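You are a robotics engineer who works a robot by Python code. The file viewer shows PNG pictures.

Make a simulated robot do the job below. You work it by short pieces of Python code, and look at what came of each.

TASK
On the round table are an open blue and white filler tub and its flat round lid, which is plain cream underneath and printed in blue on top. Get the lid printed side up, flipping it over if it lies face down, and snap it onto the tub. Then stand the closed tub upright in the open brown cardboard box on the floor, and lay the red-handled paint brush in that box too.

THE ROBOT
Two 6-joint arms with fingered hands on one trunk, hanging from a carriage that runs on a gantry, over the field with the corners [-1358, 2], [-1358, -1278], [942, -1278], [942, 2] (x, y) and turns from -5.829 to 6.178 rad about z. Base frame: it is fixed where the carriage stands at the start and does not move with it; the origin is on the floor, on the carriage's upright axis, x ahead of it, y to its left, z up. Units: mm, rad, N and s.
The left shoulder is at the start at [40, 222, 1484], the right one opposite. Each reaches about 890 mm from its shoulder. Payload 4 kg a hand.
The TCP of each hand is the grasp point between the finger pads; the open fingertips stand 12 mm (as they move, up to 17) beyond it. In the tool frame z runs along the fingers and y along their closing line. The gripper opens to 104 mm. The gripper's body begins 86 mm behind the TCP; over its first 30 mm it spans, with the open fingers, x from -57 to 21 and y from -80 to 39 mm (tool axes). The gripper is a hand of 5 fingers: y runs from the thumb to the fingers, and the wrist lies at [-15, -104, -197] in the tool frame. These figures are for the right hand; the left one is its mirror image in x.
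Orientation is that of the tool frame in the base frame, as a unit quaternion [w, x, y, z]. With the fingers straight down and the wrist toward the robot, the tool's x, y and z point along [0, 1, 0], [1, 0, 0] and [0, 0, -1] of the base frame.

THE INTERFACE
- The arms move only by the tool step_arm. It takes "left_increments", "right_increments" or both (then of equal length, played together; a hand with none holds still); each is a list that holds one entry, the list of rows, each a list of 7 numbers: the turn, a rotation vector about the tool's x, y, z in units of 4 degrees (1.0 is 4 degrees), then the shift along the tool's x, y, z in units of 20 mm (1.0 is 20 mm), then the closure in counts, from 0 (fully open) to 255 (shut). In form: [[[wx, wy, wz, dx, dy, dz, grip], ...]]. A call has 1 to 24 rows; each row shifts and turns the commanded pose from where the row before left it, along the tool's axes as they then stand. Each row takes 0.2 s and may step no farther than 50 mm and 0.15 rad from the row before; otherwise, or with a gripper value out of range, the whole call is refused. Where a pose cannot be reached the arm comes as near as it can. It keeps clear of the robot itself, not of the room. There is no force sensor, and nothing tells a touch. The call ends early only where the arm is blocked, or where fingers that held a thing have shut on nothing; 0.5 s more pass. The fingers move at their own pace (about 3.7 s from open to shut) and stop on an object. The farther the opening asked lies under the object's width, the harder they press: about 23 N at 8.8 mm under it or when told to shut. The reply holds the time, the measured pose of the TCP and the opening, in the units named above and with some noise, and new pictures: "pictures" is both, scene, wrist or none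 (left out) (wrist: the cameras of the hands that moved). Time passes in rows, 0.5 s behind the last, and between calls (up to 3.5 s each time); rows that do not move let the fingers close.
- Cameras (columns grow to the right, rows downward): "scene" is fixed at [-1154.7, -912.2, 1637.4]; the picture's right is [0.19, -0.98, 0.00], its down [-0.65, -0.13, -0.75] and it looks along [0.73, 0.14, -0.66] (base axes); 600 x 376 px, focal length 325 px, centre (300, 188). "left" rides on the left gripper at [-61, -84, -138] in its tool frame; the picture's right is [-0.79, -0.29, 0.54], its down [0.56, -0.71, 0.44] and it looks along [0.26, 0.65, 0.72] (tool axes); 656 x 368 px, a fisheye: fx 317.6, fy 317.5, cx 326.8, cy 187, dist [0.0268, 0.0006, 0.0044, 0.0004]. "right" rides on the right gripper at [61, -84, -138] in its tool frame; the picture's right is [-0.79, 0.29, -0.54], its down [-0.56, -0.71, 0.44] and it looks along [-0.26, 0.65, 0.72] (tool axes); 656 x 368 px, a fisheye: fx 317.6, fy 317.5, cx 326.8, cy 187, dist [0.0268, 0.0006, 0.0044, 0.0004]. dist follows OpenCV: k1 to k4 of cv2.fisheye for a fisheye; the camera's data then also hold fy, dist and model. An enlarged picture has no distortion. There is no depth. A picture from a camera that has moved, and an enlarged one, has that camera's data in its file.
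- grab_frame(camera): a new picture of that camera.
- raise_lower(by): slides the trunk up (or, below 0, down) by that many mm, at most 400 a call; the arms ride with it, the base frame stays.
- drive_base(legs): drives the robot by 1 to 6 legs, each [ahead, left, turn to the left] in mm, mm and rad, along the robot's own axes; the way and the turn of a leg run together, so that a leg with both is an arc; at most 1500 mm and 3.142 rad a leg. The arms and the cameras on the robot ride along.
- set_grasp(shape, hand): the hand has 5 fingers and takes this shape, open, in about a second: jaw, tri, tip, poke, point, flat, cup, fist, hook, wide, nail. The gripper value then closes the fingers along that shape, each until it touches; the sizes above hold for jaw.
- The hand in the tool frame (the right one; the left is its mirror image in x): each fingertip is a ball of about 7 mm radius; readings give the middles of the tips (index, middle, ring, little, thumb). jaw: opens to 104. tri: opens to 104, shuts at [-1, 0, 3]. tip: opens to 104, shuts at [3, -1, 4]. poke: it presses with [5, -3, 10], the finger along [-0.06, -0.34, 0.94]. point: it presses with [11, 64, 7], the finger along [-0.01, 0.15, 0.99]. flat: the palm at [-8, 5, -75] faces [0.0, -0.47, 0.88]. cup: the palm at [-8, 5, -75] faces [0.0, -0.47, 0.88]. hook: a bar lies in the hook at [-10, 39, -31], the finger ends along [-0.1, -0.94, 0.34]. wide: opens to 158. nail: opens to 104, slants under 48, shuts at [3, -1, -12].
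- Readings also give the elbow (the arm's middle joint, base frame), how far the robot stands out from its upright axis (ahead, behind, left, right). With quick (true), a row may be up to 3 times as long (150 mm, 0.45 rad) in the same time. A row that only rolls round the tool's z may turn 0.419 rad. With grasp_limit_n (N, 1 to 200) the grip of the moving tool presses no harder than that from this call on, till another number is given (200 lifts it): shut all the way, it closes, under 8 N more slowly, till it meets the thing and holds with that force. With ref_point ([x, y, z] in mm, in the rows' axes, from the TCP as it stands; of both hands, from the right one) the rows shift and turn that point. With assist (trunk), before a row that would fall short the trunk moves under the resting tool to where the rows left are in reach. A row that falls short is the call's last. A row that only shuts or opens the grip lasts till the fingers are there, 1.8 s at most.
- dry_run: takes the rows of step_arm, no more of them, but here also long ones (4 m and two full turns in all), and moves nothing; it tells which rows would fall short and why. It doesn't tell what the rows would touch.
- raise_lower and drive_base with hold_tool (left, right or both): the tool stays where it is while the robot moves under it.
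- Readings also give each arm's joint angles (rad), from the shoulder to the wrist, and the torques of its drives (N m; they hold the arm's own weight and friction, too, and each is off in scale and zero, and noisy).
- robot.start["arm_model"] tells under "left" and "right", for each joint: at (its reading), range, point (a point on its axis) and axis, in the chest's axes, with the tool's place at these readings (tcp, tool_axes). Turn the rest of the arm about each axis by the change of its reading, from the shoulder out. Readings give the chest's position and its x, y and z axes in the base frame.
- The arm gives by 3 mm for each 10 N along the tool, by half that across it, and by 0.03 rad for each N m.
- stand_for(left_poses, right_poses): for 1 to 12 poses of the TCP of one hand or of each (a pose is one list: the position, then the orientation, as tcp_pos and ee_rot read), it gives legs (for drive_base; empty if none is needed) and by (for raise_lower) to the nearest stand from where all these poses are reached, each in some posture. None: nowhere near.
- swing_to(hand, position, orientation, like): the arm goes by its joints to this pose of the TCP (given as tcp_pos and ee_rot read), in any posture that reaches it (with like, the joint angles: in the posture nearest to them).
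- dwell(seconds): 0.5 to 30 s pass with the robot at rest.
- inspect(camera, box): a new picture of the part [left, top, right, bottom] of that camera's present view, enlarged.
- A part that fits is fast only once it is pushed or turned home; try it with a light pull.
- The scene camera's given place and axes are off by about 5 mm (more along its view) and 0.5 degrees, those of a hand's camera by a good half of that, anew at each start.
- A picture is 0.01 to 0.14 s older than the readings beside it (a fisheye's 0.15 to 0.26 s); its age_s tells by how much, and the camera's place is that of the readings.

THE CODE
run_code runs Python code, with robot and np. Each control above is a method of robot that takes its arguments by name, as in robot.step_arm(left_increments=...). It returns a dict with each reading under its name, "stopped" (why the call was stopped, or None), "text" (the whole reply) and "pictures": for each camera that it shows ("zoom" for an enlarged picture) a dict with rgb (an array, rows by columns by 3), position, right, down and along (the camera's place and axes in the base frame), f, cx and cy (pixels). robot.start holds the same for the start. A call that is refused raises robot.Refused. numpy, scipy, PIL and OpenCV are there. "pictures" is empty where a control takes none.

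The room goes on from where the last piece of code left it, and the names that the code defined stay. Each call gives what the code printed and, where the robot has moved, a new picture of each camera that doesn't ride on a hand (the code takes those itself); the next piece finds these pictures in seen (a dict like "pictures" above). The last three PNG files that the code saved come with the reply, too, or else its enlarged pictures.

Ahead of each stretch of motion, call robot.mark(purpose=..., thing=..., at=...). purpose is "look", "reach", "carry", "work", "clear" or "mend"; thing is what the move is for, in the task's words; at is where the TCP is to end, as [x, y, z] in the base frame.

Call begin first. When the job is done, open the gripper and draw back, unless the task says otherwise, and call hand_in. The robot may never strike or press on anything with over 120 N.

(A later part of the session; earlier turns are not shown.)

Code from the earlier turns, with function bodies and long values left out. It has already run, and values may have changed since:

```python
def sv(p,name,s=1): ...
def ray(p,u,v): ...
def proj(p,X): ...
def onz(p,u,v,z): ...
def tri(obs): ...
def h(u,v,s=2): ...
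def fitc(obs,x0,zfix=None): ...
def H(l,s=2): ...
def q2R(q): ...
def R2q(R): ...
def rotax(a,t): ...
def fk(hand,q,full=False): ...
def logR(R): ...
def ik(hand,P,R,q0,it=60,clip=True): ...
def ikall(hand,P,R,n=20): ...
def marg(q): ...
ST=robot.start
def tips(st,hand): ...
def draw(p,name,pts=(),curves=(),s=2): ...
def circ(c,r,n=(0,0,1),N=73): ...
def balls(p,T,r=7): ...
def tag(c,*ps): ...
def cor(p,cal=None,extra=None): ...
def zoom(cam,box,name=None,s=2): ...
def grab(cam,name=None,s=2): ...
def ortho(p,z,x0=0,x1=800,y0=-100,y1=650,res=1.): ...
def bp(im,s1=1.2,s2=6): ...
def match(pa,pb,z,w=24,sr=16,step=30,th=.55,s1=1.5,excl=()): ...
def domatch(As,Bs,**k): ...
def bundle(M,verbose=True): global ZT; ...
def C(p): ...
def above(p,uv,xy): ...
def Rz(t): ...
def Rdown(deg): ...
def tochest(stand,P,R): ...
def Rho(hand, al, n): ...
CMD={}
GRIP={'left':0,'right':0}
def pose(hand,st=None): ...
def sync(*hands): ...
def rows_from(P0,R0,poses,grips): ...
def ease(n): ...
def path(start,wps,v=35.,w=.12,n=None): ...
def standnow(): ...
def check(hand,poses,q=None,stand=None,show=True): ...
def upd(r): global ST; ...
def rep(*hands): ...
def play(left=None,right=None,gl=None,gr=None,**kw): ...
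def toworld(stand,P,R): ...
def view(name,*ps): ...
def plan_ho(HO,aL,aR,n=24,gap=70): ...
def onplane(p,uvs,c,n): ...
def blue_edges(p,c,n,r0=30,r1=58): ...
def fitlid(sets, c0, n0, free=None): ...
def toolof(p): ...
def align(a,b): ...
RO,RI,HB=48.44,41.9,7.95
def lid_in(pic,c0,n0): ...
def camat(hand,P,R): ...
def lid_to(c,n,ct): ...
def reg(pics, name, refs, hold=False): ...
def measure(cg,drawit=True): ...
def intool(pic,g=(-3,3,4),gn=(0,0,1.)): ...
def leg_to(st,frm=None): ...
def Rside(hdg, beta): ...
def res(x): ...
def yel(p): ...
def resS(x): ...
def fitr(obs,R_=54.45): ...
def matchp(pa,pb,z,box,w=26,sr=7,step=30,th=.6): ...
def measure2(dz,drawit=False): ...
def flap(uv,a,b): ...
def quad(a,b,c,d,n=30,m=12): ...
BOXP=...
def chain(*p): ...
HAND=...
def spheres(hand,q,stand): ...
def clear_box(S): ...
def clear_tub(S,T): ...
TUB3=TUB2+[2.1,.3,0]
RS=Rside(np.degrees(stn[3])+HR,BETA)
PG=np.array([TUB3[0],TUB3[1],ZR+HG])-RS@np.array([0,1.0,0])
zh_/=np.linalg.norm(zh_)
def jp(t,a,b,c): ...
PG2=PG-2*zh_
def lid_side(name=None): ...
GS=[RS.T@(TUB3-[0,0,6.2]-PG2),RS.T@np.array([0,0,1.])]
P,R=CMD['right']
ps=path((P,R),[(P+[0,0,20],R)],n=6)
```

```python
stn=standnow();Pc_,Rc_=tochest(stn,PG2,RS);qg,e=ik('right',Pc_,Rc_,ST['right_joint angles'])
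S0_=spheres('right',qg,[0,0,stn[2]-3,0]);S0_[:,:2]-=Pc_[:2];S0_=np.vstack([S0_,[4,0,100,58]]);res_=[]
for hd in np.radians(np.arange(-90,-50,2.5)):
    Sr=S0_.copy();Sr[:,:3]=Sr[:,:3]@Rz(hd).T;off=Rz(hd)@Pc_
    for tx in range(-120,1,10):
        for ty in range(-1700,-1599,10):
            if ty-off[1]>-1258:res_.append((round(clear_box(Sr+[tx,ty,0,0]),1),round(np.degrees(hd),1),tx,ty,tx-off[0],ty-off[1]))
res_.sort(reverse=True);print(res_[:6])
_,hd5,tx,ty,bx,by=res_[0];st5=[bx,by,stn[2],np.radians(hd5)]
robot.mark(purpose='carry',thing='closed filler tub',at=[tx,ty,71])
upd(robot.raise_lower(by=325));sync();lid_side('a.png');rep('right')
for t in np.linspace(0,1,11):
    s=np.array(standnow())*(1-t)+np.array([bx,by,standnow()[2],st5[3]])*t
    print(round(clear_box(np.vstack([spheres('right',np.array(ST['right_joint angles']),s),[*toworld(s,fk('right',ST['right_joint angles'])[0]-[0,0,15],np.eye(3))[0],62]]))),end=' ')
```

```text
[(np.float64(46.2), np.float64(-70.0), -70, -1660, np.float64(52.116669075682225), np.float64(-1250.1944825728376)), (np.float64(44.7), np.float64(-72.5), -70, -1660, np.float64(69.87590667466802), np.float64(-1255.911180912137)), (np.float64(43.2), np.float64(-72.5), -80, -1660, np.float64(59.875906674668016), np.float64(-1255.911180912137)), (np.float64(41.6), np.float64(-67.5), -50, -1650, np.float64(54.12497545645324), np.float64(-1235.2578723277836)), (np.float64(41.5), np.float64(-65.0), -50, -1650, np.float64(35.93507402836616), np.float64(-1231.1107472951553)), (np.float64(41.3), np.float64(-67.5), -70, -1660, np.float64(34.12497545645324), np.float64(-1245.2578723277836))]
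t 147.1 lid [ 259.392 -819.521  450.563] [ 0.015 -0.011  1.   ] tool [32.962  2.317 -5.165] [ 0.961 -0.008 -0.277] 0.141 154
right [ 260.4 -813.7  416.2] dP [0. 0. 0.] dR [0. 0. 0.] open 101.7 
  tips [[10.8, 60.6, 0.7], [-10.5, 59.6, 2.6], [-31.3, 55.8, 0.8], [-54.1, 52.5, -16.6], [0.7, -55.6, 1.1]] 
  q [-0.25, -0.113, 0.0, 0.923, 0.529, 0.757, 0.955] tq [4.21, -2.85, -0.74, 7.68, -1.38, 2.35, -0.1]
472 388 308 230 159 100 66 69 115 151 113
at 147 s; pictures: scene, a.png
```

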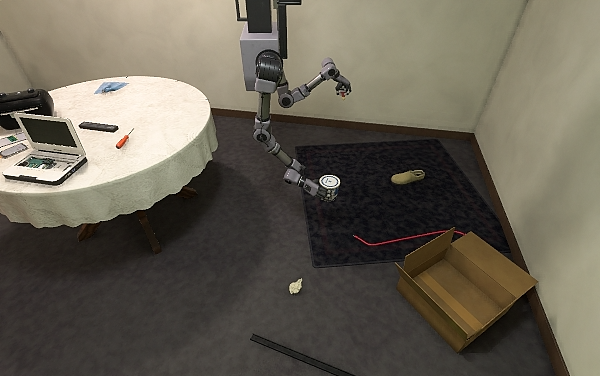

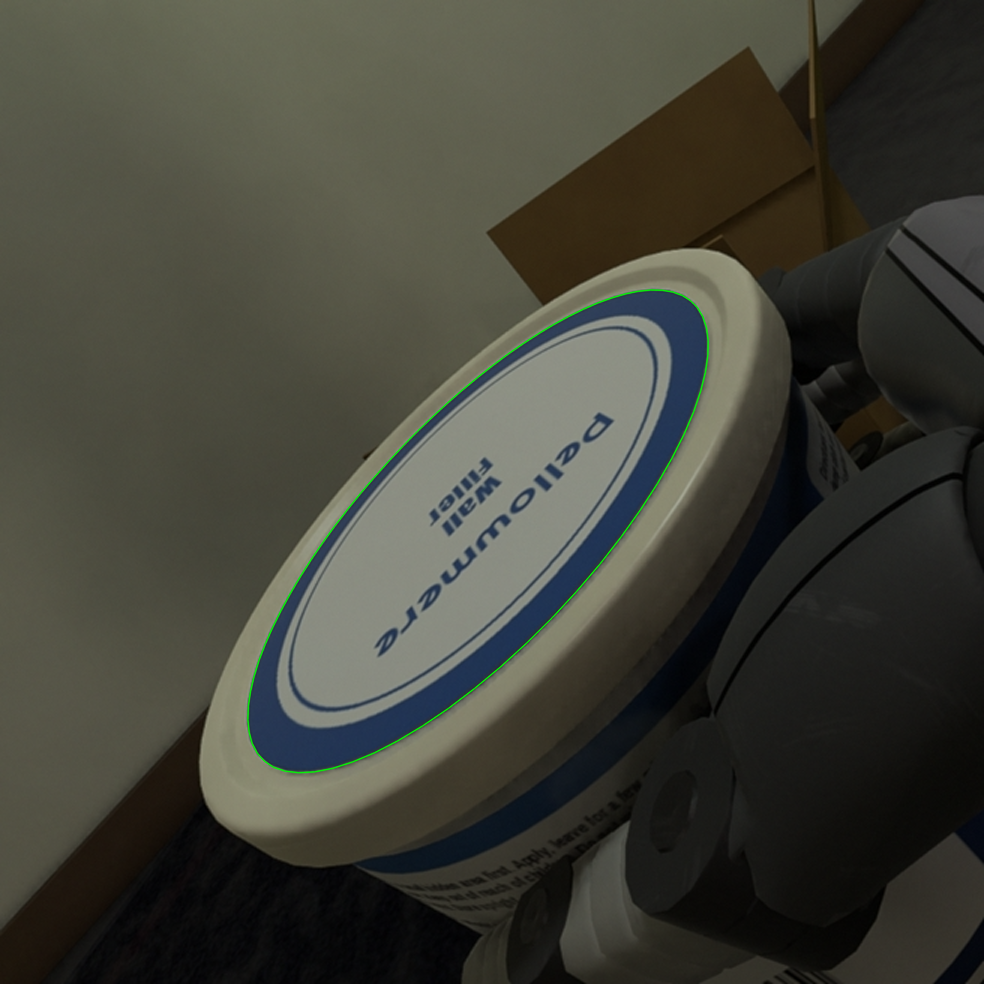

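```python
r=upd(robot.drive_base(legs=[leg_to(st5)]));sync();print(standnow(),st5);rep()
lid_side('a.png');z=view('Sf',zoom('scene',[360,170,580,360]))[0];draw(C(z),'b.png',[BOXP[::97]]);L21=grab('left','c.png')
```

```text
[48.7, -1255.1, 1084.5, np.float64(-1.2172923384758412)] [np.float64(52.116669075682225), np.float64(-1250.1944825728376), 759.4, np.float64(-1.2217304763960306)]
left [  466.1 -1600.9   723.7] dP [0. 0. 0.] dR [0. 0. 0.] open 8.0 
  tips [[-6.7, 9.1, -12.4], [10.3, -2.2, -58.3], [26.6, -4.5, -66.2], [43.0, -6.7, -70.4], [-0.4, -14.0, -13.2]] 
  q [0.119, -0.093, 0.0, 2.126, -0.204, -1.599, 0.119] tq [9.61, -0.8, 0.23, 6.7, -0.74, 0.98, -0.02]
right [  -71.2 -1663.8   416.7] dP [0. 0. 0.] dR [0. 0. 0.] open 101.2 
  tips [[10.9, 59.9, 0.8], [-10.5, 59.6, 2.6], [-31.3, 55.8, 0.8], [-54.1, 52.5, -16.6], [0.7, -55.6, 1.1]] 
  q [-0.25, -0.113, 0.0, 0.922, 0.529, 0.759, 0.956] tq [4.74, -2.22, -0.25, 7.41, -1.37, 2.42, -0.02]
t 152.5 lid [  -68.619 -1668.14    450.645] [ 0.008 -0.001  1.   ] tool [33.343  2.028 -5.292] [ 0.958 -0.007 -0.287] 0.182 122
at 152 s; pictures: scene, a.png, b.png, c.png
```

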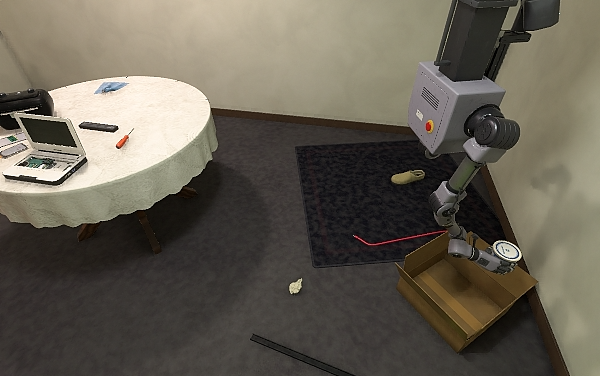

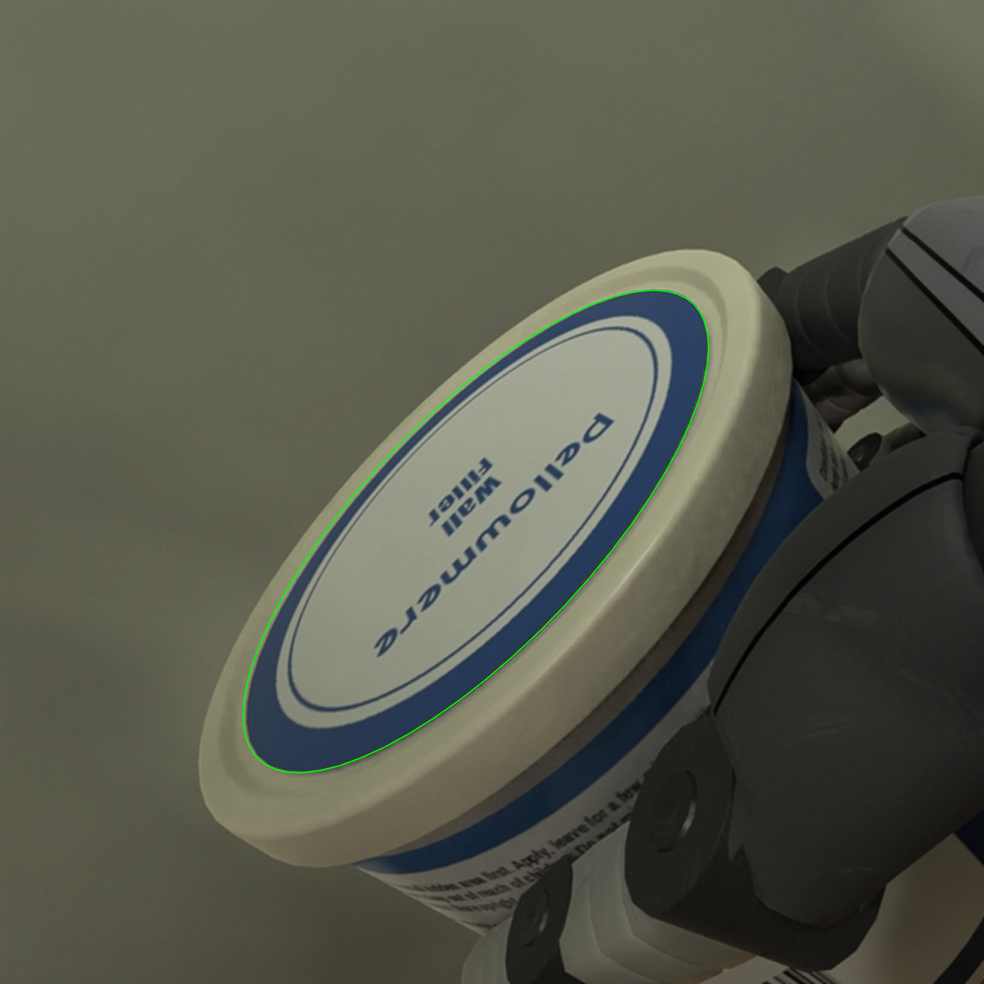

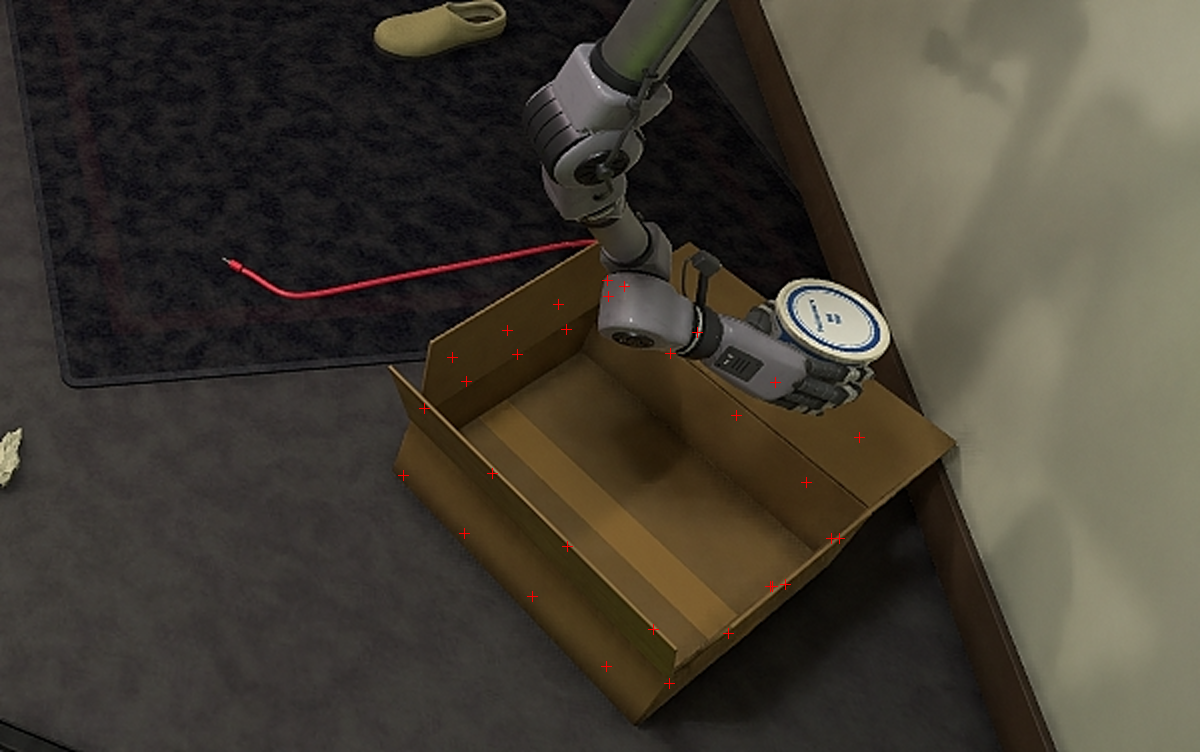

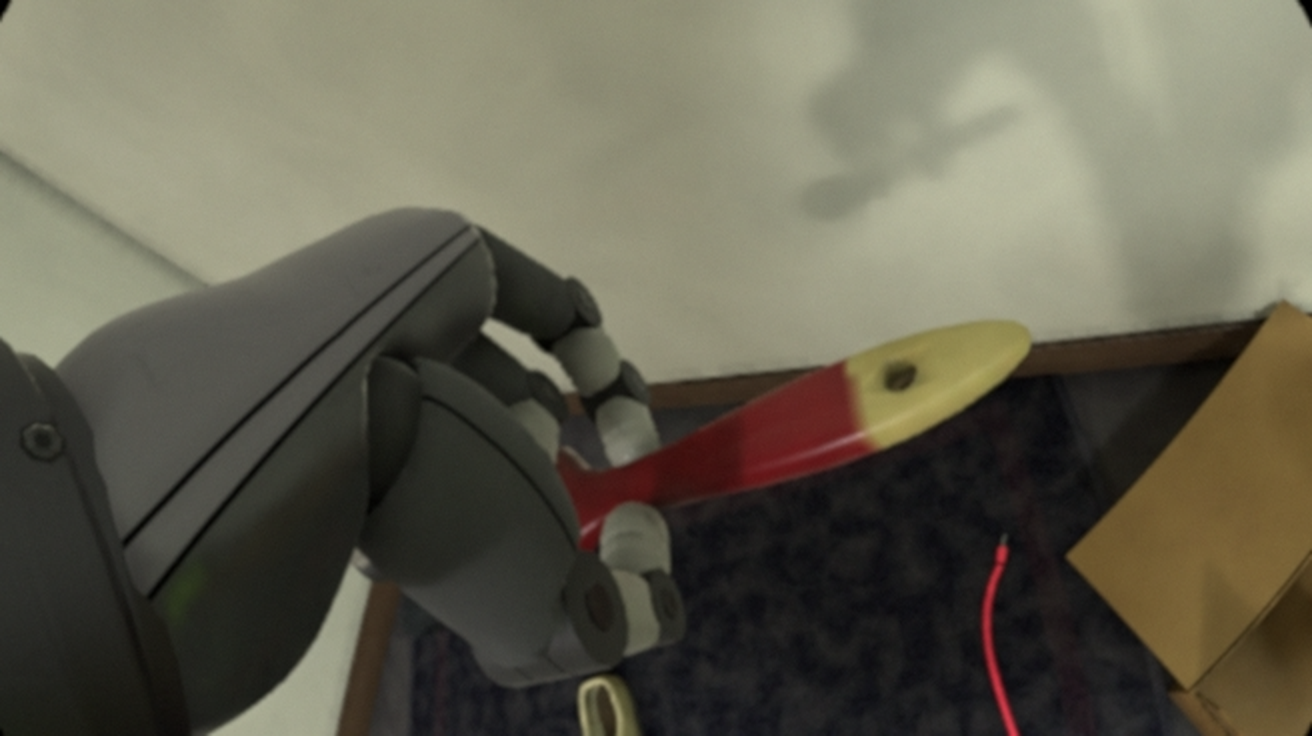

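```python
rep('left','right'); print(standnow())
z=zoom('scene',[340,130,600,376],'a.png',4)
g=grab('right','b.png')
import inspect as _i
```

```text
left [  466.1 -1600.9   723.7] dP [0. 0. 0.] dR [0. 0. 0.] open 8.0 
  tips [[-6.7, 9.1, -12.4], [10.3, -2.2, -58.3], [26.6, -4.5, -66.2], [43.0, -6.7, -70.4], [-0.4, -14.0, -13.2]] 
  q [0.119, -0.093, 0.0, 2.126, -0.204, -1.599, 0.119] tq [9.61, -0.8, 0.23, 6.7, -0.74, 0.98, -0.02]
right [  -71.2 -1663.8   416.7] dP [0. 0. 0.] dR [0. 0. 0.] open 101.2 
  tips [[10.9, 59.9, 0.8], [-10.5, 59.6, 2.6], [-31.3, 55.8, 0.8], [-54.1, 52.5, -16.6], [0.7, -55.6, 1.1]] 
  q [-0.25, -0.113, 0.0, 0.922, 0.529, 0.759, 0.956] tq [4.74, -2.22, -0.25, 7.41, -1.37, 2.42, -0.02]
[48.7, -1255.1, 1084.5, np.float64(-1.2172923384758412)]
at 152 s; pictures: b.png
```

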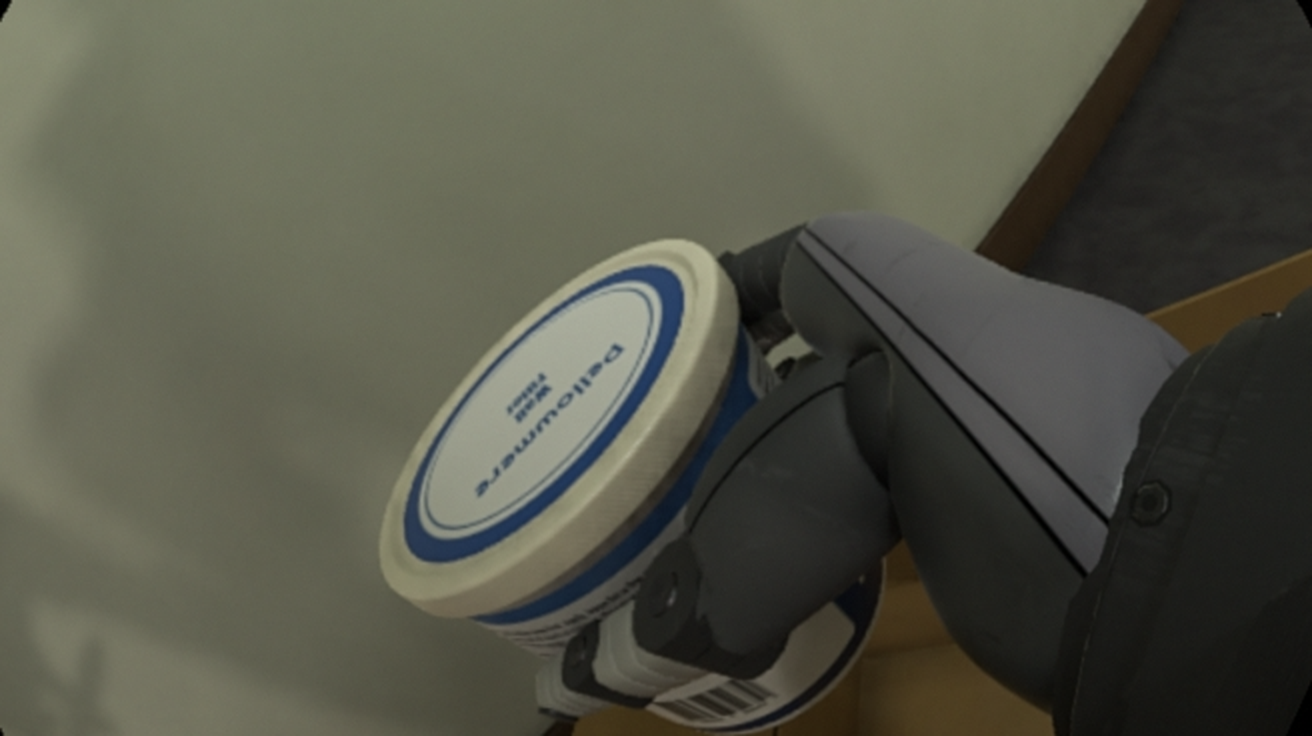

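```python
z=zoom('scene',[340,130,600,376],'a.png',2)
print(z['rgb'].shape)
print([k for k in ST.keys()])
st=np.array(standnow())
def qof(h):
    for k in ST:
        if 'joint' in k and h in k and 'torq' not in k: return np.array(ST[k])
```

```text
(376, 600, 3)
['stopped', 'text', 'time_s', 'left_tcp_pos', 'left_ee_rot', 'left_opening', 'left_shape', 'left_fingertips', 'left_joint angles', 'left_joint torques', 'left_elbow', 'right_tcp_pos', 'right_ee_rot', 'right_opening', 'right_shape', 'right_fingertips', 'right_joint angles', 'right_joint torques', 'right_elbow', 'trunk travel left (down, up)', 'robot x, y, heading', 'stands out', 'chest position', 'chest axes', 'pictures', 'arm_model', "left joints allow a turn about the tool's z of", "right joints allow a turn about the tool's z of", 'cut short']
at 152 s; pictures: a.png
```

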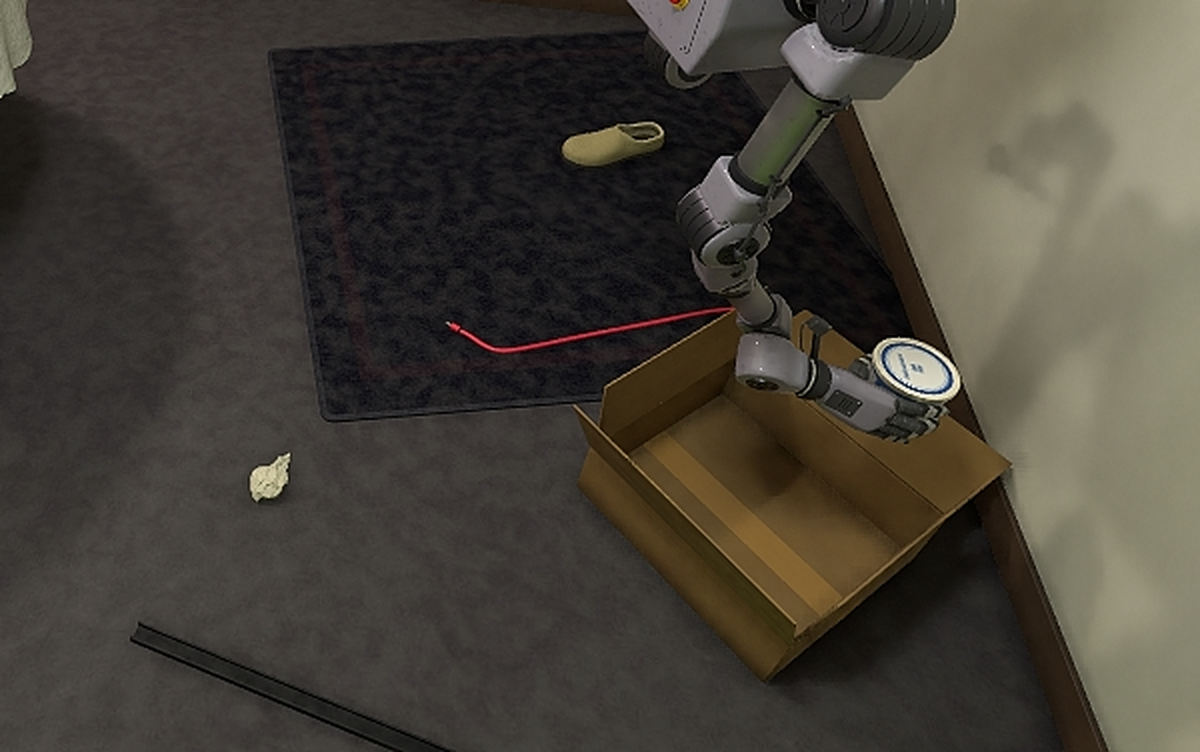

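```python
st=np.array(standnow());qr=np.array(ST['right_joint angles']);ql=np.array(ST['left_joint angles'])
for dz in (0,-100,-150,-200,-250,-300,-325,-337):
    s=st+[0,0,dz,0]
    S=spheres('right',qr,s);SL=spheres('left',ql,s)
    print(dz,round(clear_box(S)),round((S[:,2]-S[:,3]).min()),'left',round(clear_box(SL)),round((SL[:,2]-SL[:,3]).min()))
print(ST['trunk travel left (down, up)'],ST['stands out'])
lid_side()
S=spheres('right',qr,st+[0,0,-346,0])
p=view('Sf',z)
draw(p,'a.png',list(S[:,:3]),[circ(np.array([-70,-1667,4.]),47,np.array([0,0,1.])),circ(np.array([-70,-1667,113.]),58,np.array([0,0,1.])),circ(np.array([-70,-1667,459.]),58,np.array([0,0,1.]))],2)
```

```text
0 109 363 left 447 684
-100 65 263 left 358 584
-150 59 213 left 315 534
-200 52 163 left 274 484
-250 47 113 left 236 434
-300 46 63 left 202 384
-325 46 38 left 187 359
-337 43 26 left 180 347
[-337.0, 463.0] [523.0, 94.0, 339.0, 341.0]
t 152.5 lid [  -68.633 -1668.124   450.606] [ 0.008 -0.002  1.   ] tool [33.299  2.031 -5.301] [ 0.958 -0.006 -0.286] 0.192 124
Traceback (most recent call last):
  File "code84", line 10, in <module>
    draw(p,'a.png',list(S[:,:3]),[circ(np.array([-70,-1667,4.]),47,np.array([0,0,1.])),circ(np.array([-70,-1667,113.]),58,np.array([0,0,1.])),circ(np.array([-70,-1667,459.]),58,np.array([0,0,1.]))],2)
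    ~~~~^^^^^^^^^^^^^^^^^^^^^^^^^^^^^^^^^^^^^^^^^^^^^^^^^^^^^^^^^^^^^^^^^^^^^^^^^^^^^^^^^^^^^^^^^^^^^^^^^^^^^^^^^^^^^^^^^^^^^^^^^^^^^^^^^^^^^^^^^^^^^^^^^^^^^^^^^^^^^^^^^^^^^^^^^^^^^^^^^^^^^^^^^^^^^^^^
  File "code5", line 48, in draw
    im=cv2.resize(p['rgb'].astype('uint8'),None,fx=s,fy=s,interpolation=cv2.INTER_CUBIC)
                  ~^^^^^^^
TypeError: list indices must be integers or slices, not str
at 152 s; pictures: 336_zoom.png
```

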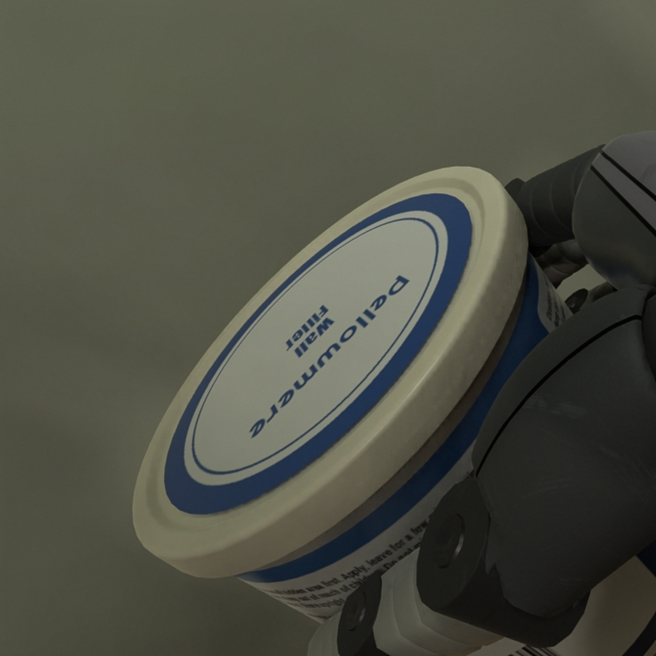

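```python
robot.mark(purpose='carry',thing='closed filler tub',at=[-71,-1664,70])
r=upd(robot.raise_lower(by=-322)); print(r['stopped']); sync('left','right'); rep(); print(standnow())
z=zoom('scene',[380,200,580,365],'a.png',2)
g=grab('right','b.png')
```

```text
None
left [  467.2 -1600.3   401.4] dP [0. 0. 0.] dR [0. 0. 0.] open 7.3 
  tips [[-7.4, 8.5, -11.2], [10.3, -2.2, -58.3], [26.6, -4.5, -66.2], [43.0, -6.7, -70.4], [-0.6, -14.7, -13.7]] 
  q [0.119, -0.091, 0.0, 2.126, -0.202, -1.599, 0.119] tq [9.1, -0.49, 0.15, 6.34, -0.69, 1.06, -0.01]
right [  -71.3 -1663.1    95.4] dP [0. 0. 0.] dR [0. 0. 0.] open 101.2 
  tips [[11.2, 59.6, 2.3], [-10.5, 59.6, 2.6], [-31.3, 55.8, 0.8], [-54.1, 52.5, -16.6], [0.7, -55.6, 1.1]] 
  q [-0.251, -0.113, 0.0, 0.925, 0.529, 0.757, 0.956] tq [3.96, -1.99, -0.07, 7.85, -1.32, 2.39, -0.09]
[48.4, -1254.6, 762.7, np.float64(-1.2172923384758412)]
at 157 s; pictures: scene, a.png, b.png
```

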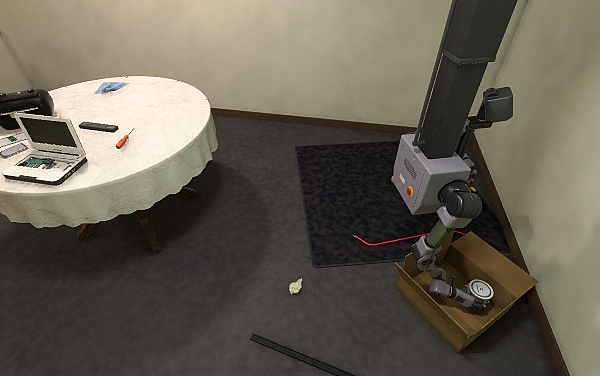

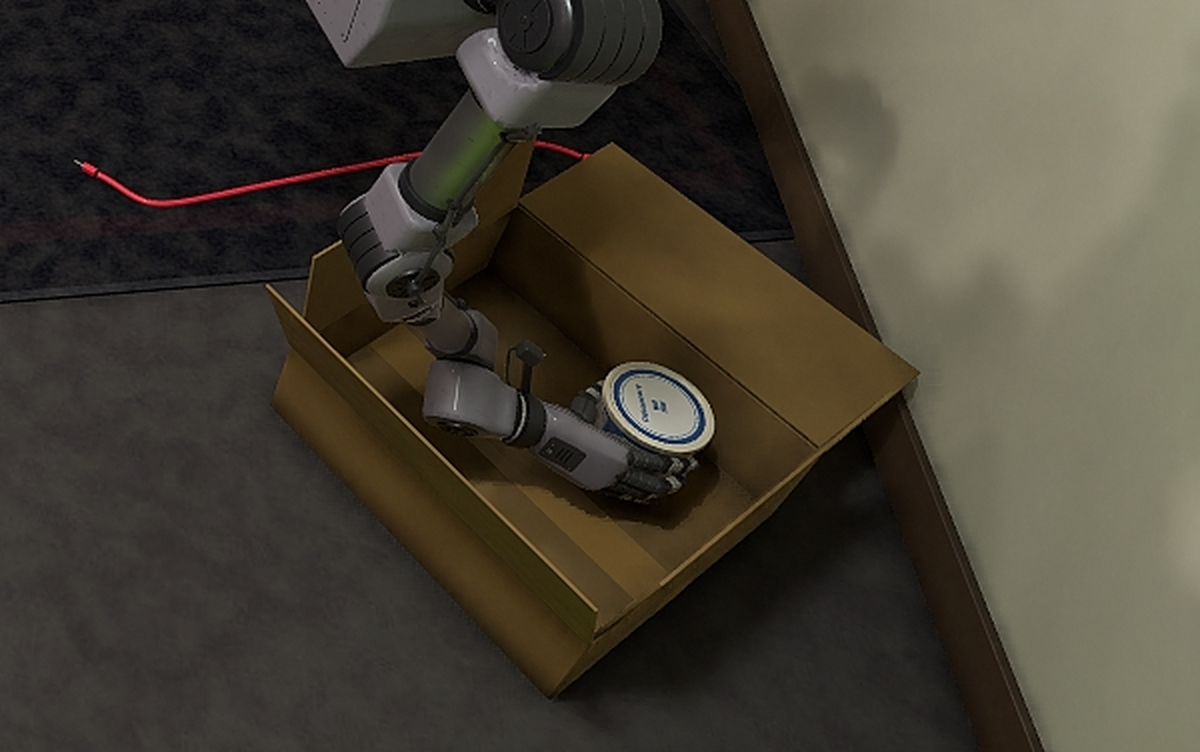

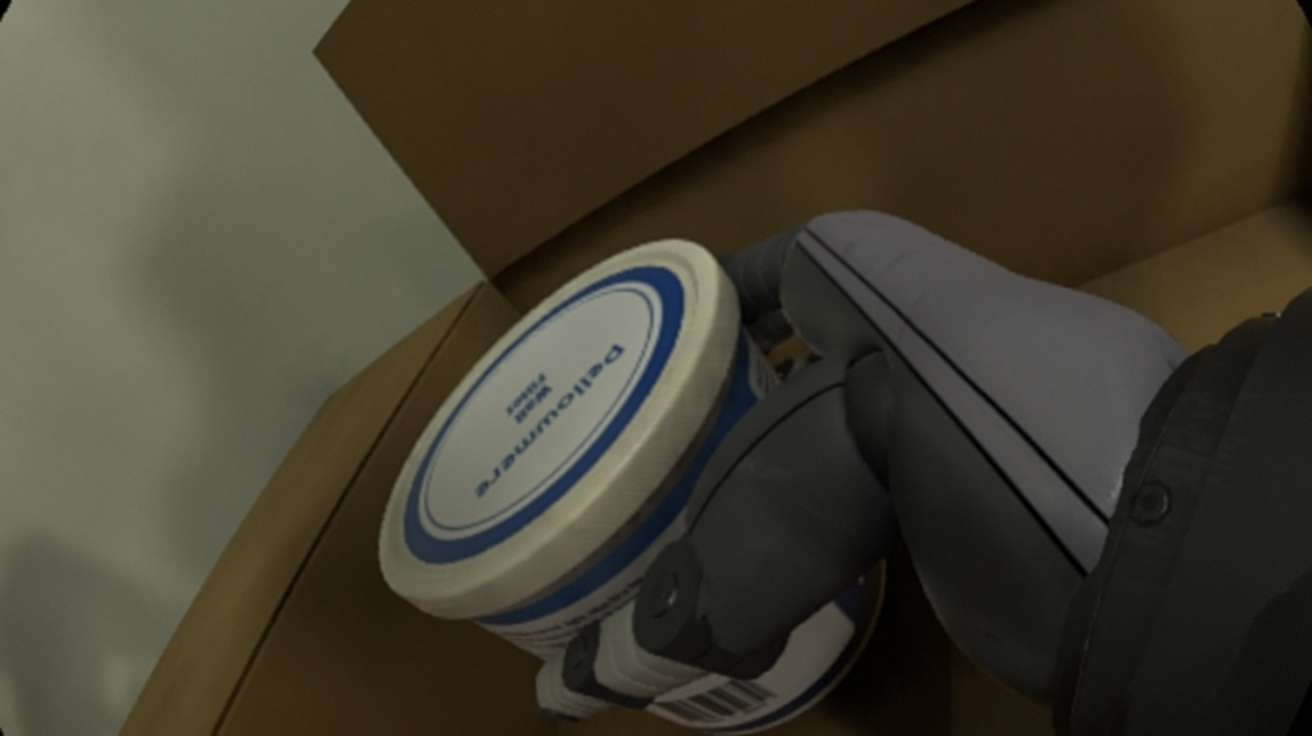

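```python
P,R=CMD['right']
ps=[(P+[0,0,-d],R) for d in (4,10,16,20,23,25,26.5)]
print(robot.dry_run(right_increments=[rows_from(P,R,ps,[GRIP['right']]*len(ps))])['text'][:400])
r=play(right=ps); rep('right'); print(standnow())
lid_side();
```

```text
every row is in reach
right fingertips at the last pose, as now bent (base frame): [[-116.0, -1705.0, 78.0], [-119.0, -1699.0, 58.0], [-121.0, -1691.0, 38.0], [-133.0, -1671.0, 22.0], [-26.0, -1631.0, 68.0]]
right [  -72.4 -1663.8    70.1] dP [-1.1 -0.7  1.2] dR [-0.001  0.001  0.001] open 97.4 
  tips [[11.2, 59.6, 2.3], [-9.7, 57.3, 2.4], [-31.3, 55.8, 0.8], [-54.1, 52.5, -16.6], [1.2, -55.9, 2.0]] 
  q [-0.101, -0.106, 0.0, 0.585, 0.468, 0.93, 1.073] tq [5.37, -2.73, -0.23, 5.55, -1.16, 2.25, -0.13]
[48.3, -1254.4, 762.6, np.float64(-1.2172923384758412)]
t 159.0 lid [  -70.106 -1666.692   106.231] [-0.005  0.002  1.   ] tool [33.721  1.191 -6.357] [ 0.956  0.003 -0.293] 0.142 122
at 159 s; pictures: scene, 343_zoom.png
```

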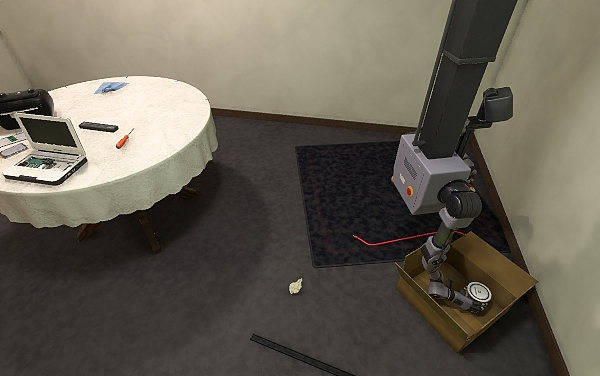

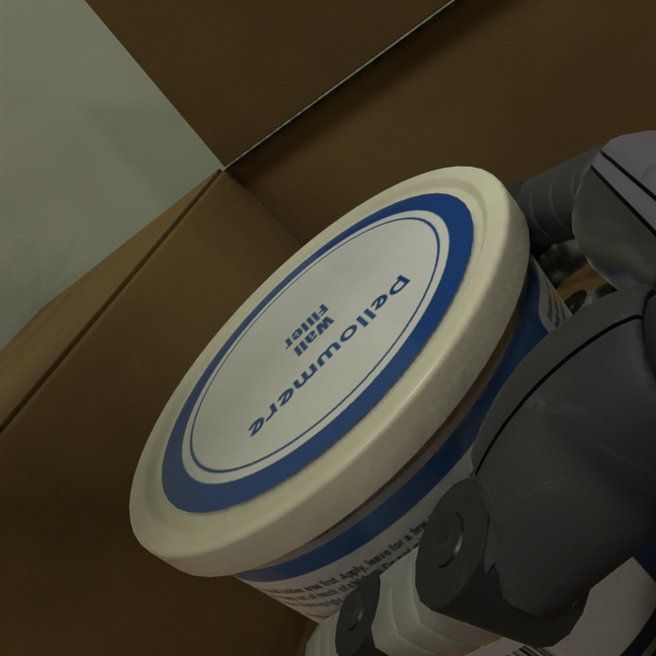

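```python
print(HAND)
st=np.array(standnow());P,R=CMD['right'];print(P,R,tochest(st,P,R))
def sim(hand,poses,st,q0,T=(-70,-1667),verbose=True):
    q=np.array(q0,float);out=[]
    for Pw,Rw in poses:
        res=ik(hand,*tochest(st,Pw,Rw),q)
        q,e=res[0],res[1]
        S=spheres(hand,q,st);out.append((e,clear_box(S),clear_tub(S,T),q.copy()))
        if verbose:print(np.round(Pw),np.round(q,2),np.round(e,2),round(out[-1][1]),round(out[-1][2]))
    return out
hd=R[:,2].copy();hd[2]=0;hd/=np.linalg.norm(hd);print(hd)
ps=path((P,R),[(P-15*hd+[0,0,8],R),(P-17*hd+[0,0,100],R),(P+[0,0,200],R),(P+[0,0,380],R)])
sim('right',ps,st,ST['right_joint angles']);
```

```text
[[  13.7     74.3     -7.2      8.   ]
 [  13.133   72.2    -12.133    8.   ]
 [  12.567   70.1    -17.067    8.   ]
 [  12.      68.     -22.       8.   ]
 [  12.      68.     -22.       8.   ]
 [  11.667   63.667  -29.       8.333]
 [  11.333   59.333  -36.       8.667]
 [  11.      55.     -43.       9.   ]
 [  11.      55.     -43.       9.   ]
 [  10.667   46.     -56.      10.   ]
 [  10.333   37.     -69.      11.   ]
 [  10.      28.     -82.      12.   ]
 [ -10.      75.      -6.5      8.   ]
 [ -10.      73.667  -12.       8.   ]
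 [ -10.      72.333  -17.5      8.   ]
 [ -10.      71.     -23.       8.   ]
 [ -10.      71.     -23.       8.   ]
 [ -10.      67.333  -30.667    8.333]
 [ -10.      63.667  -38.333    8.667]
 [ -10.      60.     -46.       9.   ]
 [ -10.      60.     -46.       9.   ]
 [ -10.      50.     -58.      10.   ]
 [ -10.      40.     -70.      11.   ]
 [ -10.      30.     -82.      12.   ]
 [ -33.      75.      -9.5      8.   ]
 [ -32.667   73.     -14.667    8.   ]
 [ -32.333   71.     -19.833    8.   ]
 [ -32.      69.     -25.       8.   ]
 [ -32.      69.     -25.       8.   ]
 [ -31.667   64.667  -32.       8.333]
 [ -31.333   60.333  -39.       8.667]
 [ -31.      56.     -46.       9.   ]
 [ -31.      56.     -46.       9.   ]
 [ -30.333   46.333  -58.667   10.   ]
 [ -29.667   36.667  -71.333   11.   ]
 [ -29.      27.     -84.      12.   ]
 [ -57.      67.     -27.       8.   ]
 [ -56.333   64.667  -31.333    8.   ]
 [ -55.667   62.333  -35.667    8.   ]
 [ -55.      60.     -40.       8.   ]
 [ -55.      60.     -40.       8.   ]
 [ -54.      56.     -45.667    8.   ]
 [ -53.      52.     -51.333    8.   ]
 [ -52.      48.     -57.       8.   ]
 [ -52.      48.     -57.       8.   ]
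 [ -50.333   39.333  -67.333    9.333]
 [ -48.667   30.667  -77.667   10.667]
 [ -47.      22.     -88.      12.   ]
 [   0.     -75.      -6.       9.   ]
 [   0.     -72.333  -12.333    9.333]
 [   0.     -69.667  -18.667    9.667]
 [   0.     -67.     -25.      10.   ]
 [   0.     -67.     -25.      10.   ]
 [   0.667  -60.667  -34.333   11.   ]
 [   1.333  -54.333  -43.667   12.   ]
 [   2.     -48.     -53.      13.   ]
 [   2.     -48.     -53.      13.   ]
 [   1.333  -43.667  -64.667   15.333]
 [   0.667  -39.333  -76.333   17.667]
 [   0.     -35.     -88.      20.   ]
 [   5.       8.     -90.      16.   ]
 [   1.667   -9.667 -100.      18.   ]
 [  -1.667  -27.333 -110.      20.   ]
 [  -5.     -45.    -120.      22.   ]
 [ -42.       8.     -92.      16.   ]
 [ -38.667   -9.667 -101.333   18.   ]
 [ -35.333  -27.333 -110.667   20.   ]
 [ -32.     -45.    -120.      22.   ]
 [  61.     -84.    -138.      25.   ]]
[  -71.3 -1663.1    68.9] [[ 0.179 -0.793  0.582]
 [-0.233 -0.609 -0.758]
 [ 0.956  0.    -0.294]] (array([ 342.024, -253.691, -693.7  ]), array([[ 0.281,  0.296,  0.913],
       [ 0.088, -0.955,  0.283],
       [ 0.956,  0.   , -0.294]]))
[ 0.609 -0.793  0.   ]
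[  -80. -1652.    75.] [-0.17 -0.1   0.    0.69  0.47  0.89  1.06] 0.0 33 12
[  -81. -1651.    89.] [-0.25 -0.1   0.    0.87  0.5   0.8   1.  ] 0.0 31 10
[  -81. -1650.   114.] [-0.36 -0.11  0.    1.11  0.56  0.69  0.91] 0.0 32 13
[  -82. -1650.   148.] [-0.46 -0.12  0.    1.35  0.65  0.56  0.78] 0.0 25 18
[  -81. -1650.   183.] [-0.54 -0.12  0.    1.57  0.79  0.46  0.62] 0.0 28 30
[  -77. -1656.   218.] [-0.61 -0.11  0.    1.77  1.04  0.37  0.35] 0.0 40 54
[  -72. -1662.   254.] [-0.66 -0.06  0.    1.95  1.44  0.33 -0.01] 0.0 53 86
[  -71. -1663.   290.] [-0.71 -0.    0.    2.09  1.75  0.36 -0.29] 0.0 62 122
[  -71. -1663.   326.] [-0.74  0.05  0.    2.21  1.97  0.42 -0.47] 0.0 67 157
[  -71. -1663.   359.] [-0.77  0.11  0.    2.32  2.12  0.48 -0.6 ] 0.0 77 190
[  -71. -1663.   389.] [-0.79  0.16  0.    2.41  2.23  0.56 -0.68] 0.0 91 220
[  -71. -1663.   415.] [-0.8   0.2   0.    2.49  2.3   0.63 -0.74] 0.0 108 246
[  -71. -1663.   435.] [-0.8   0.24  0.    2.51  2.35  0.7  -0.77] 0.08 107 247
[  -71. -1663.   449.] [-0.8   0.27  0.    2.51  2.38  0.74 -0.78] 0.17 101 242
at 159 s; pictures: none, as the robot has not moved
```

```python
ql=np.array(ST['left_joint angles']);res=[]
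def brush(P,R):
    d=R@np.array([np.cos(np.radians(13)),0,0])
    return np.array([[*(P+R@np.array([-4+t,s*t*0.25,-13])),22] for t in np.linspace(-110,110,12) for s in(-1,1)])
for tx,ty in [(-70,-1500),(-40,-1500),(-100,-1500),(-70,-1470),(-70,-1530),(-20,-1530),(-120,-1530),(-150,-1540),(20,-1540)]:
  for hdg in (-70,-80,-90,-100,-110,-120,-135):
    for cy in (215,245,275):
      a=np.radians(hdg)
      # base on y=-1255
      cx=((ty+1255)-cy*np.cos(a))/np.sin(a)
      bx=tx-(cx*np.cos(a)-cy*np.sin(a))
      s=np.array([bx,-1255,762.6,a])
      for yaw in (-20,0,12,30):
        Pw=np.array([tx,ty,2.]);Rw=Rdown(hdg+yaw)
        q,e=ik('left',*tochest(s,Pw,Rw),[0,0,0,1,0,-.5,0])
        if e>0 or q[1]<-.14:continue
        S=spheres('left',q,s);B=brush(Pw+[0,0,60],Rw)
        c=(clear_box(S),clear_tub(S,(-70,-1667)),clear_box(B),clear_tub(B,(-70,-1667)))
        res.append((min(c),tx,ty,hdg,cy,round(cx),round(bx),yaw,np.round(c),np.round(q,2)))
res.sort(key=lambda x:-x[0])
print(len(res))
for x in res[:25]:print(x)
print(pose('left'),Rdown(np.degrees(st[3])+12))
```

```text
605
(np.float64(23.18989582260535), -70, -1500, -90, 275, 245, -345, -20, array([23., 30., 24., 64.]), array([-0.38,  0.11,  0.  ,  1.32,  0.74, -0.4 , -0.89]))
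(np.float64(21.735150324188282), -70, -1500, -90, 245, 245, -315, -20, array([22., 30., 24., 64.]), array([-0.38,  0.04,  0.  ,  1.33,  0.64, -0.39, -0.85]))
(np.float64(20.65486944356391), -70, -1500, -90, 215, 245, -285, -20, array([21., 30., 24., 64.]), array([-0.38, -0.02,  0.  ,  1.33,  0.54, -0.38, -0.81]))
(np.float64(18.75692942464923), -70, -1500, -100, 275, 200, -306, 0, array([19., 34., 31., 77.]), array([-0.49,  0.01,  0.  ,  1.25,  0.03, -0.12, -0.02]))
(np.float64(18.315533181448316), -70, -1500, -100, 275, 200, -306, -20, array([18., 25., 22., 45.]), array([-0.48,  0.12,  0.  ,  1.38,  0.82, -0.36, -0.95]))
(np.float64(17.244660179620382), -20, -1530, -70, 245, 382, -381, -20, array([24., 17., 30., 48.]), array([-0.02,  0.03,  0.  ,  1.02,  0.57, -0.44, -0.79]))
(np.float64(17.225532133886034), -20, -1530, -70, 275, 393, -413, -20, array([24., 17., 30., 48.]), array([ 0.03,  0.09,  0.  ,  0.97,  0.69, -0.46, -0.86]))
(np.float64(17.220522379649502), -20, -1530, -70, 215, 371, -349, -20, array([24., 17., 30., 48.]), array([-0.06, -0.03,  0.  ,  1.06,  0.47, -0.43, -0.73]))
(np.float64(16.443041037957435), -70, -1500, -110, 275, 161, -273, -20, array([16., 22., 22., 27.]), array([-0.56,  0.14,  0.  ,  1.41,  0.91, -0.33, -1.04]))
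(np.float64(15.302182304002244), -70, -1500, -100, 245, 206, -276, -20, array([15., 25., 22., 45.]), array([-0.47,  0.05,  0.  ,  1.38,  0.7 , -0.36, -0.9 ]))
(np.float64(14.04488372545984), -20, -1530, -80, 215, 317, -287, -20, array([14., 15., 40., 60.]), array([-0.21, -0.03,  0.  ,  1.2 ,  0.48, -0.42, -0.75]))
(np.float64(14.0408099284939), -20, -1530, -80, 245, 322, -317, -20, array([14., 15., 40., 60.]), array([-0.19,  0.04,  0.  ,  1.19,  0.58, -0.44, -0.79]))
(np.float64(14.029583471002482), -20, -1530, -80, 275, 328, -348, -20, array([14., 15., 40., 60.]), array([-0.17,  0.1 ,  0.  ,  1.16,  0.68, -0.45, -0.84]))
(np.float64(13.050827485481676), -20, -1530, -80, 215, 317, -287, 0, array([13., 24., 22., 32.]), array([-0.22, -0.1 ,  0.  ,  1.03, -0.38, -0.18,  0.3 ]))
(np.float64(13.02297389139914), -70, -1500, -100, 215, 211, -245, -20, array([13., 25., 22., 45.]), array([-0.46, -0.02,  0.  ,  1.37,  0.59, -0.36, -0.87]))
(np.float64(11.614522223416245), -70, -1500, -110, 245, 172, -242, -20, array([12., 22., 22., 27.]), array([-0.54,  0.06,  0.  ,  1.41,  0.78, -0.33, -0.98]))
(np.float64(11.299209928781892), -20, -1530, -80, 245, 322, -317, 0, array([11., 24., 22., 32.]), array([-0.21, -0.05,  0.  ,  1.06, -0.15, -0.21,  0.11]))
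(np.float64(10.832898357059179), -20, -1530, -80, 275, 328, -348, 0, array([11., 24., 22., 32.]), array([-0.19,  0.01,  0.  ,  1.08,  0.02, -0.24, -0.02]))
(np.float64(10.262434439993982), -40, -1500, -90, 245, 245, -285, 0, array([10., 39., 25., 81.]), array([-0.39, -0.05,  0.  ,  1.18, -0.18, -0.14,  0.14]))
(np.float64(10.020616297437996), -20, -1530, -90, 275, 275, -295, 0, array([10., 17., 30., 48.]), array([-0.32,  0.01,  0.  ,  1.17,  0.02, -0.2 , -0.02]))
(np.float64(9.825216388402914), -40, -1500, -90, 275, 245, -315, 0, array([10., 39., 25., 81.]), array([-0.39,  0.01,  0.  ,  1.21,  0.03, -0.17, -0.02]))
(np.float64(8.96577565245822), -70, -1500, -120, 245, 141, -211, -20, array([14., 25., 24.,  9.]), array([-0.6 ,  0.07,  0.  ,  1.43,  0.86, -0.3 , -1.06]))
(np.float64(8.96577565245822), -70, -1500, -120, 275, 124, -246, -20, array([19., 25., 24.,  9.]), array([-0.63,  0.15,  0.  ,  1.43,  1.04, -0.29, -1.16]))
(np.float64(8.960749348279968), -70, -1470, -100, 275, 170, -311, 0, array([  9.,  64.,   9., 103.]), array([-0.55,  0.01,  0.  ,  1.27,  0.05, -0.07, -0.04]))
(np.float64(8.67847573014808), -70, -1500, -120, 215, 159, -177, -20, array([ 9., 25., 24.,  9.]), array([-0.57, -0.01,  0.  ,  1.42,  0.71, -0.31, -0.98]))
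(array([  466.2, -1599.9,   401.4]), array([[ 0.847,  0.532, -0.003],
       [ 0.532, -0.847, -0.003],
       [-0.004,  0.001, -1.   ]])) [[ 0.846  0.534  0.   ]
 [ 0.534 -0.846  0.   ]
 [ 0.     0.    -1.   ]]
at 159 s; pictures: none, as the robot has not moved
```

```python
P,R=CMD['right']
robot.mark(purpose='clear',thing='closed filler tub',at=[-50,-1715,440])
ps=[(P+[0,0,-1.0],R)]*9
gs=[118,100,85,70,55,40,25,20,20]
r=play(right=ps,gr=gs); rep('right')
lid_side();
z=zoom('scene',[420,250,530,340],'a.png',2);g=grab('right','b.png')
print(tips(ST,'right'))
```

```text
right [  -71.3 -1664.2    67.6] dP [ 0.  -1.1 -0.3] dR [0. 0. 0.] open 145.6 
  tips [[12.7, 79.1, -12.0], [-9.8, 80.5, -9.6], [-32.8, 79.6, -13.9], [-58.7, 72.8, -34.1], [-0.4, -80.9, -12.2]] 
  q [-0.073, -0.106, 0.0, 0.525, 0.463, 0.958, 1.087] tq [3.44, -2.49, -0.58, 3.91, -0.68, 1.06, -0.29]
t 162.8 lid [  -69.409 -1666.597   104.297] [-0.01   0.004  1.   ] tool [35.88   0.339 -8.22 ] [ 0.954  0.006 -0.299] 0.177 120
[[ -138.76  -1706.212    83.292]
 [ -142.511 -1703.632    61.083]
 [ -148.425 -1694.456    40.367]
 [ -159.425 -1668.954    21.56 ]
 [  -14.281 -1605.612    70.787]]
at 163 s; pictures: scene, a.png, b.png
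```

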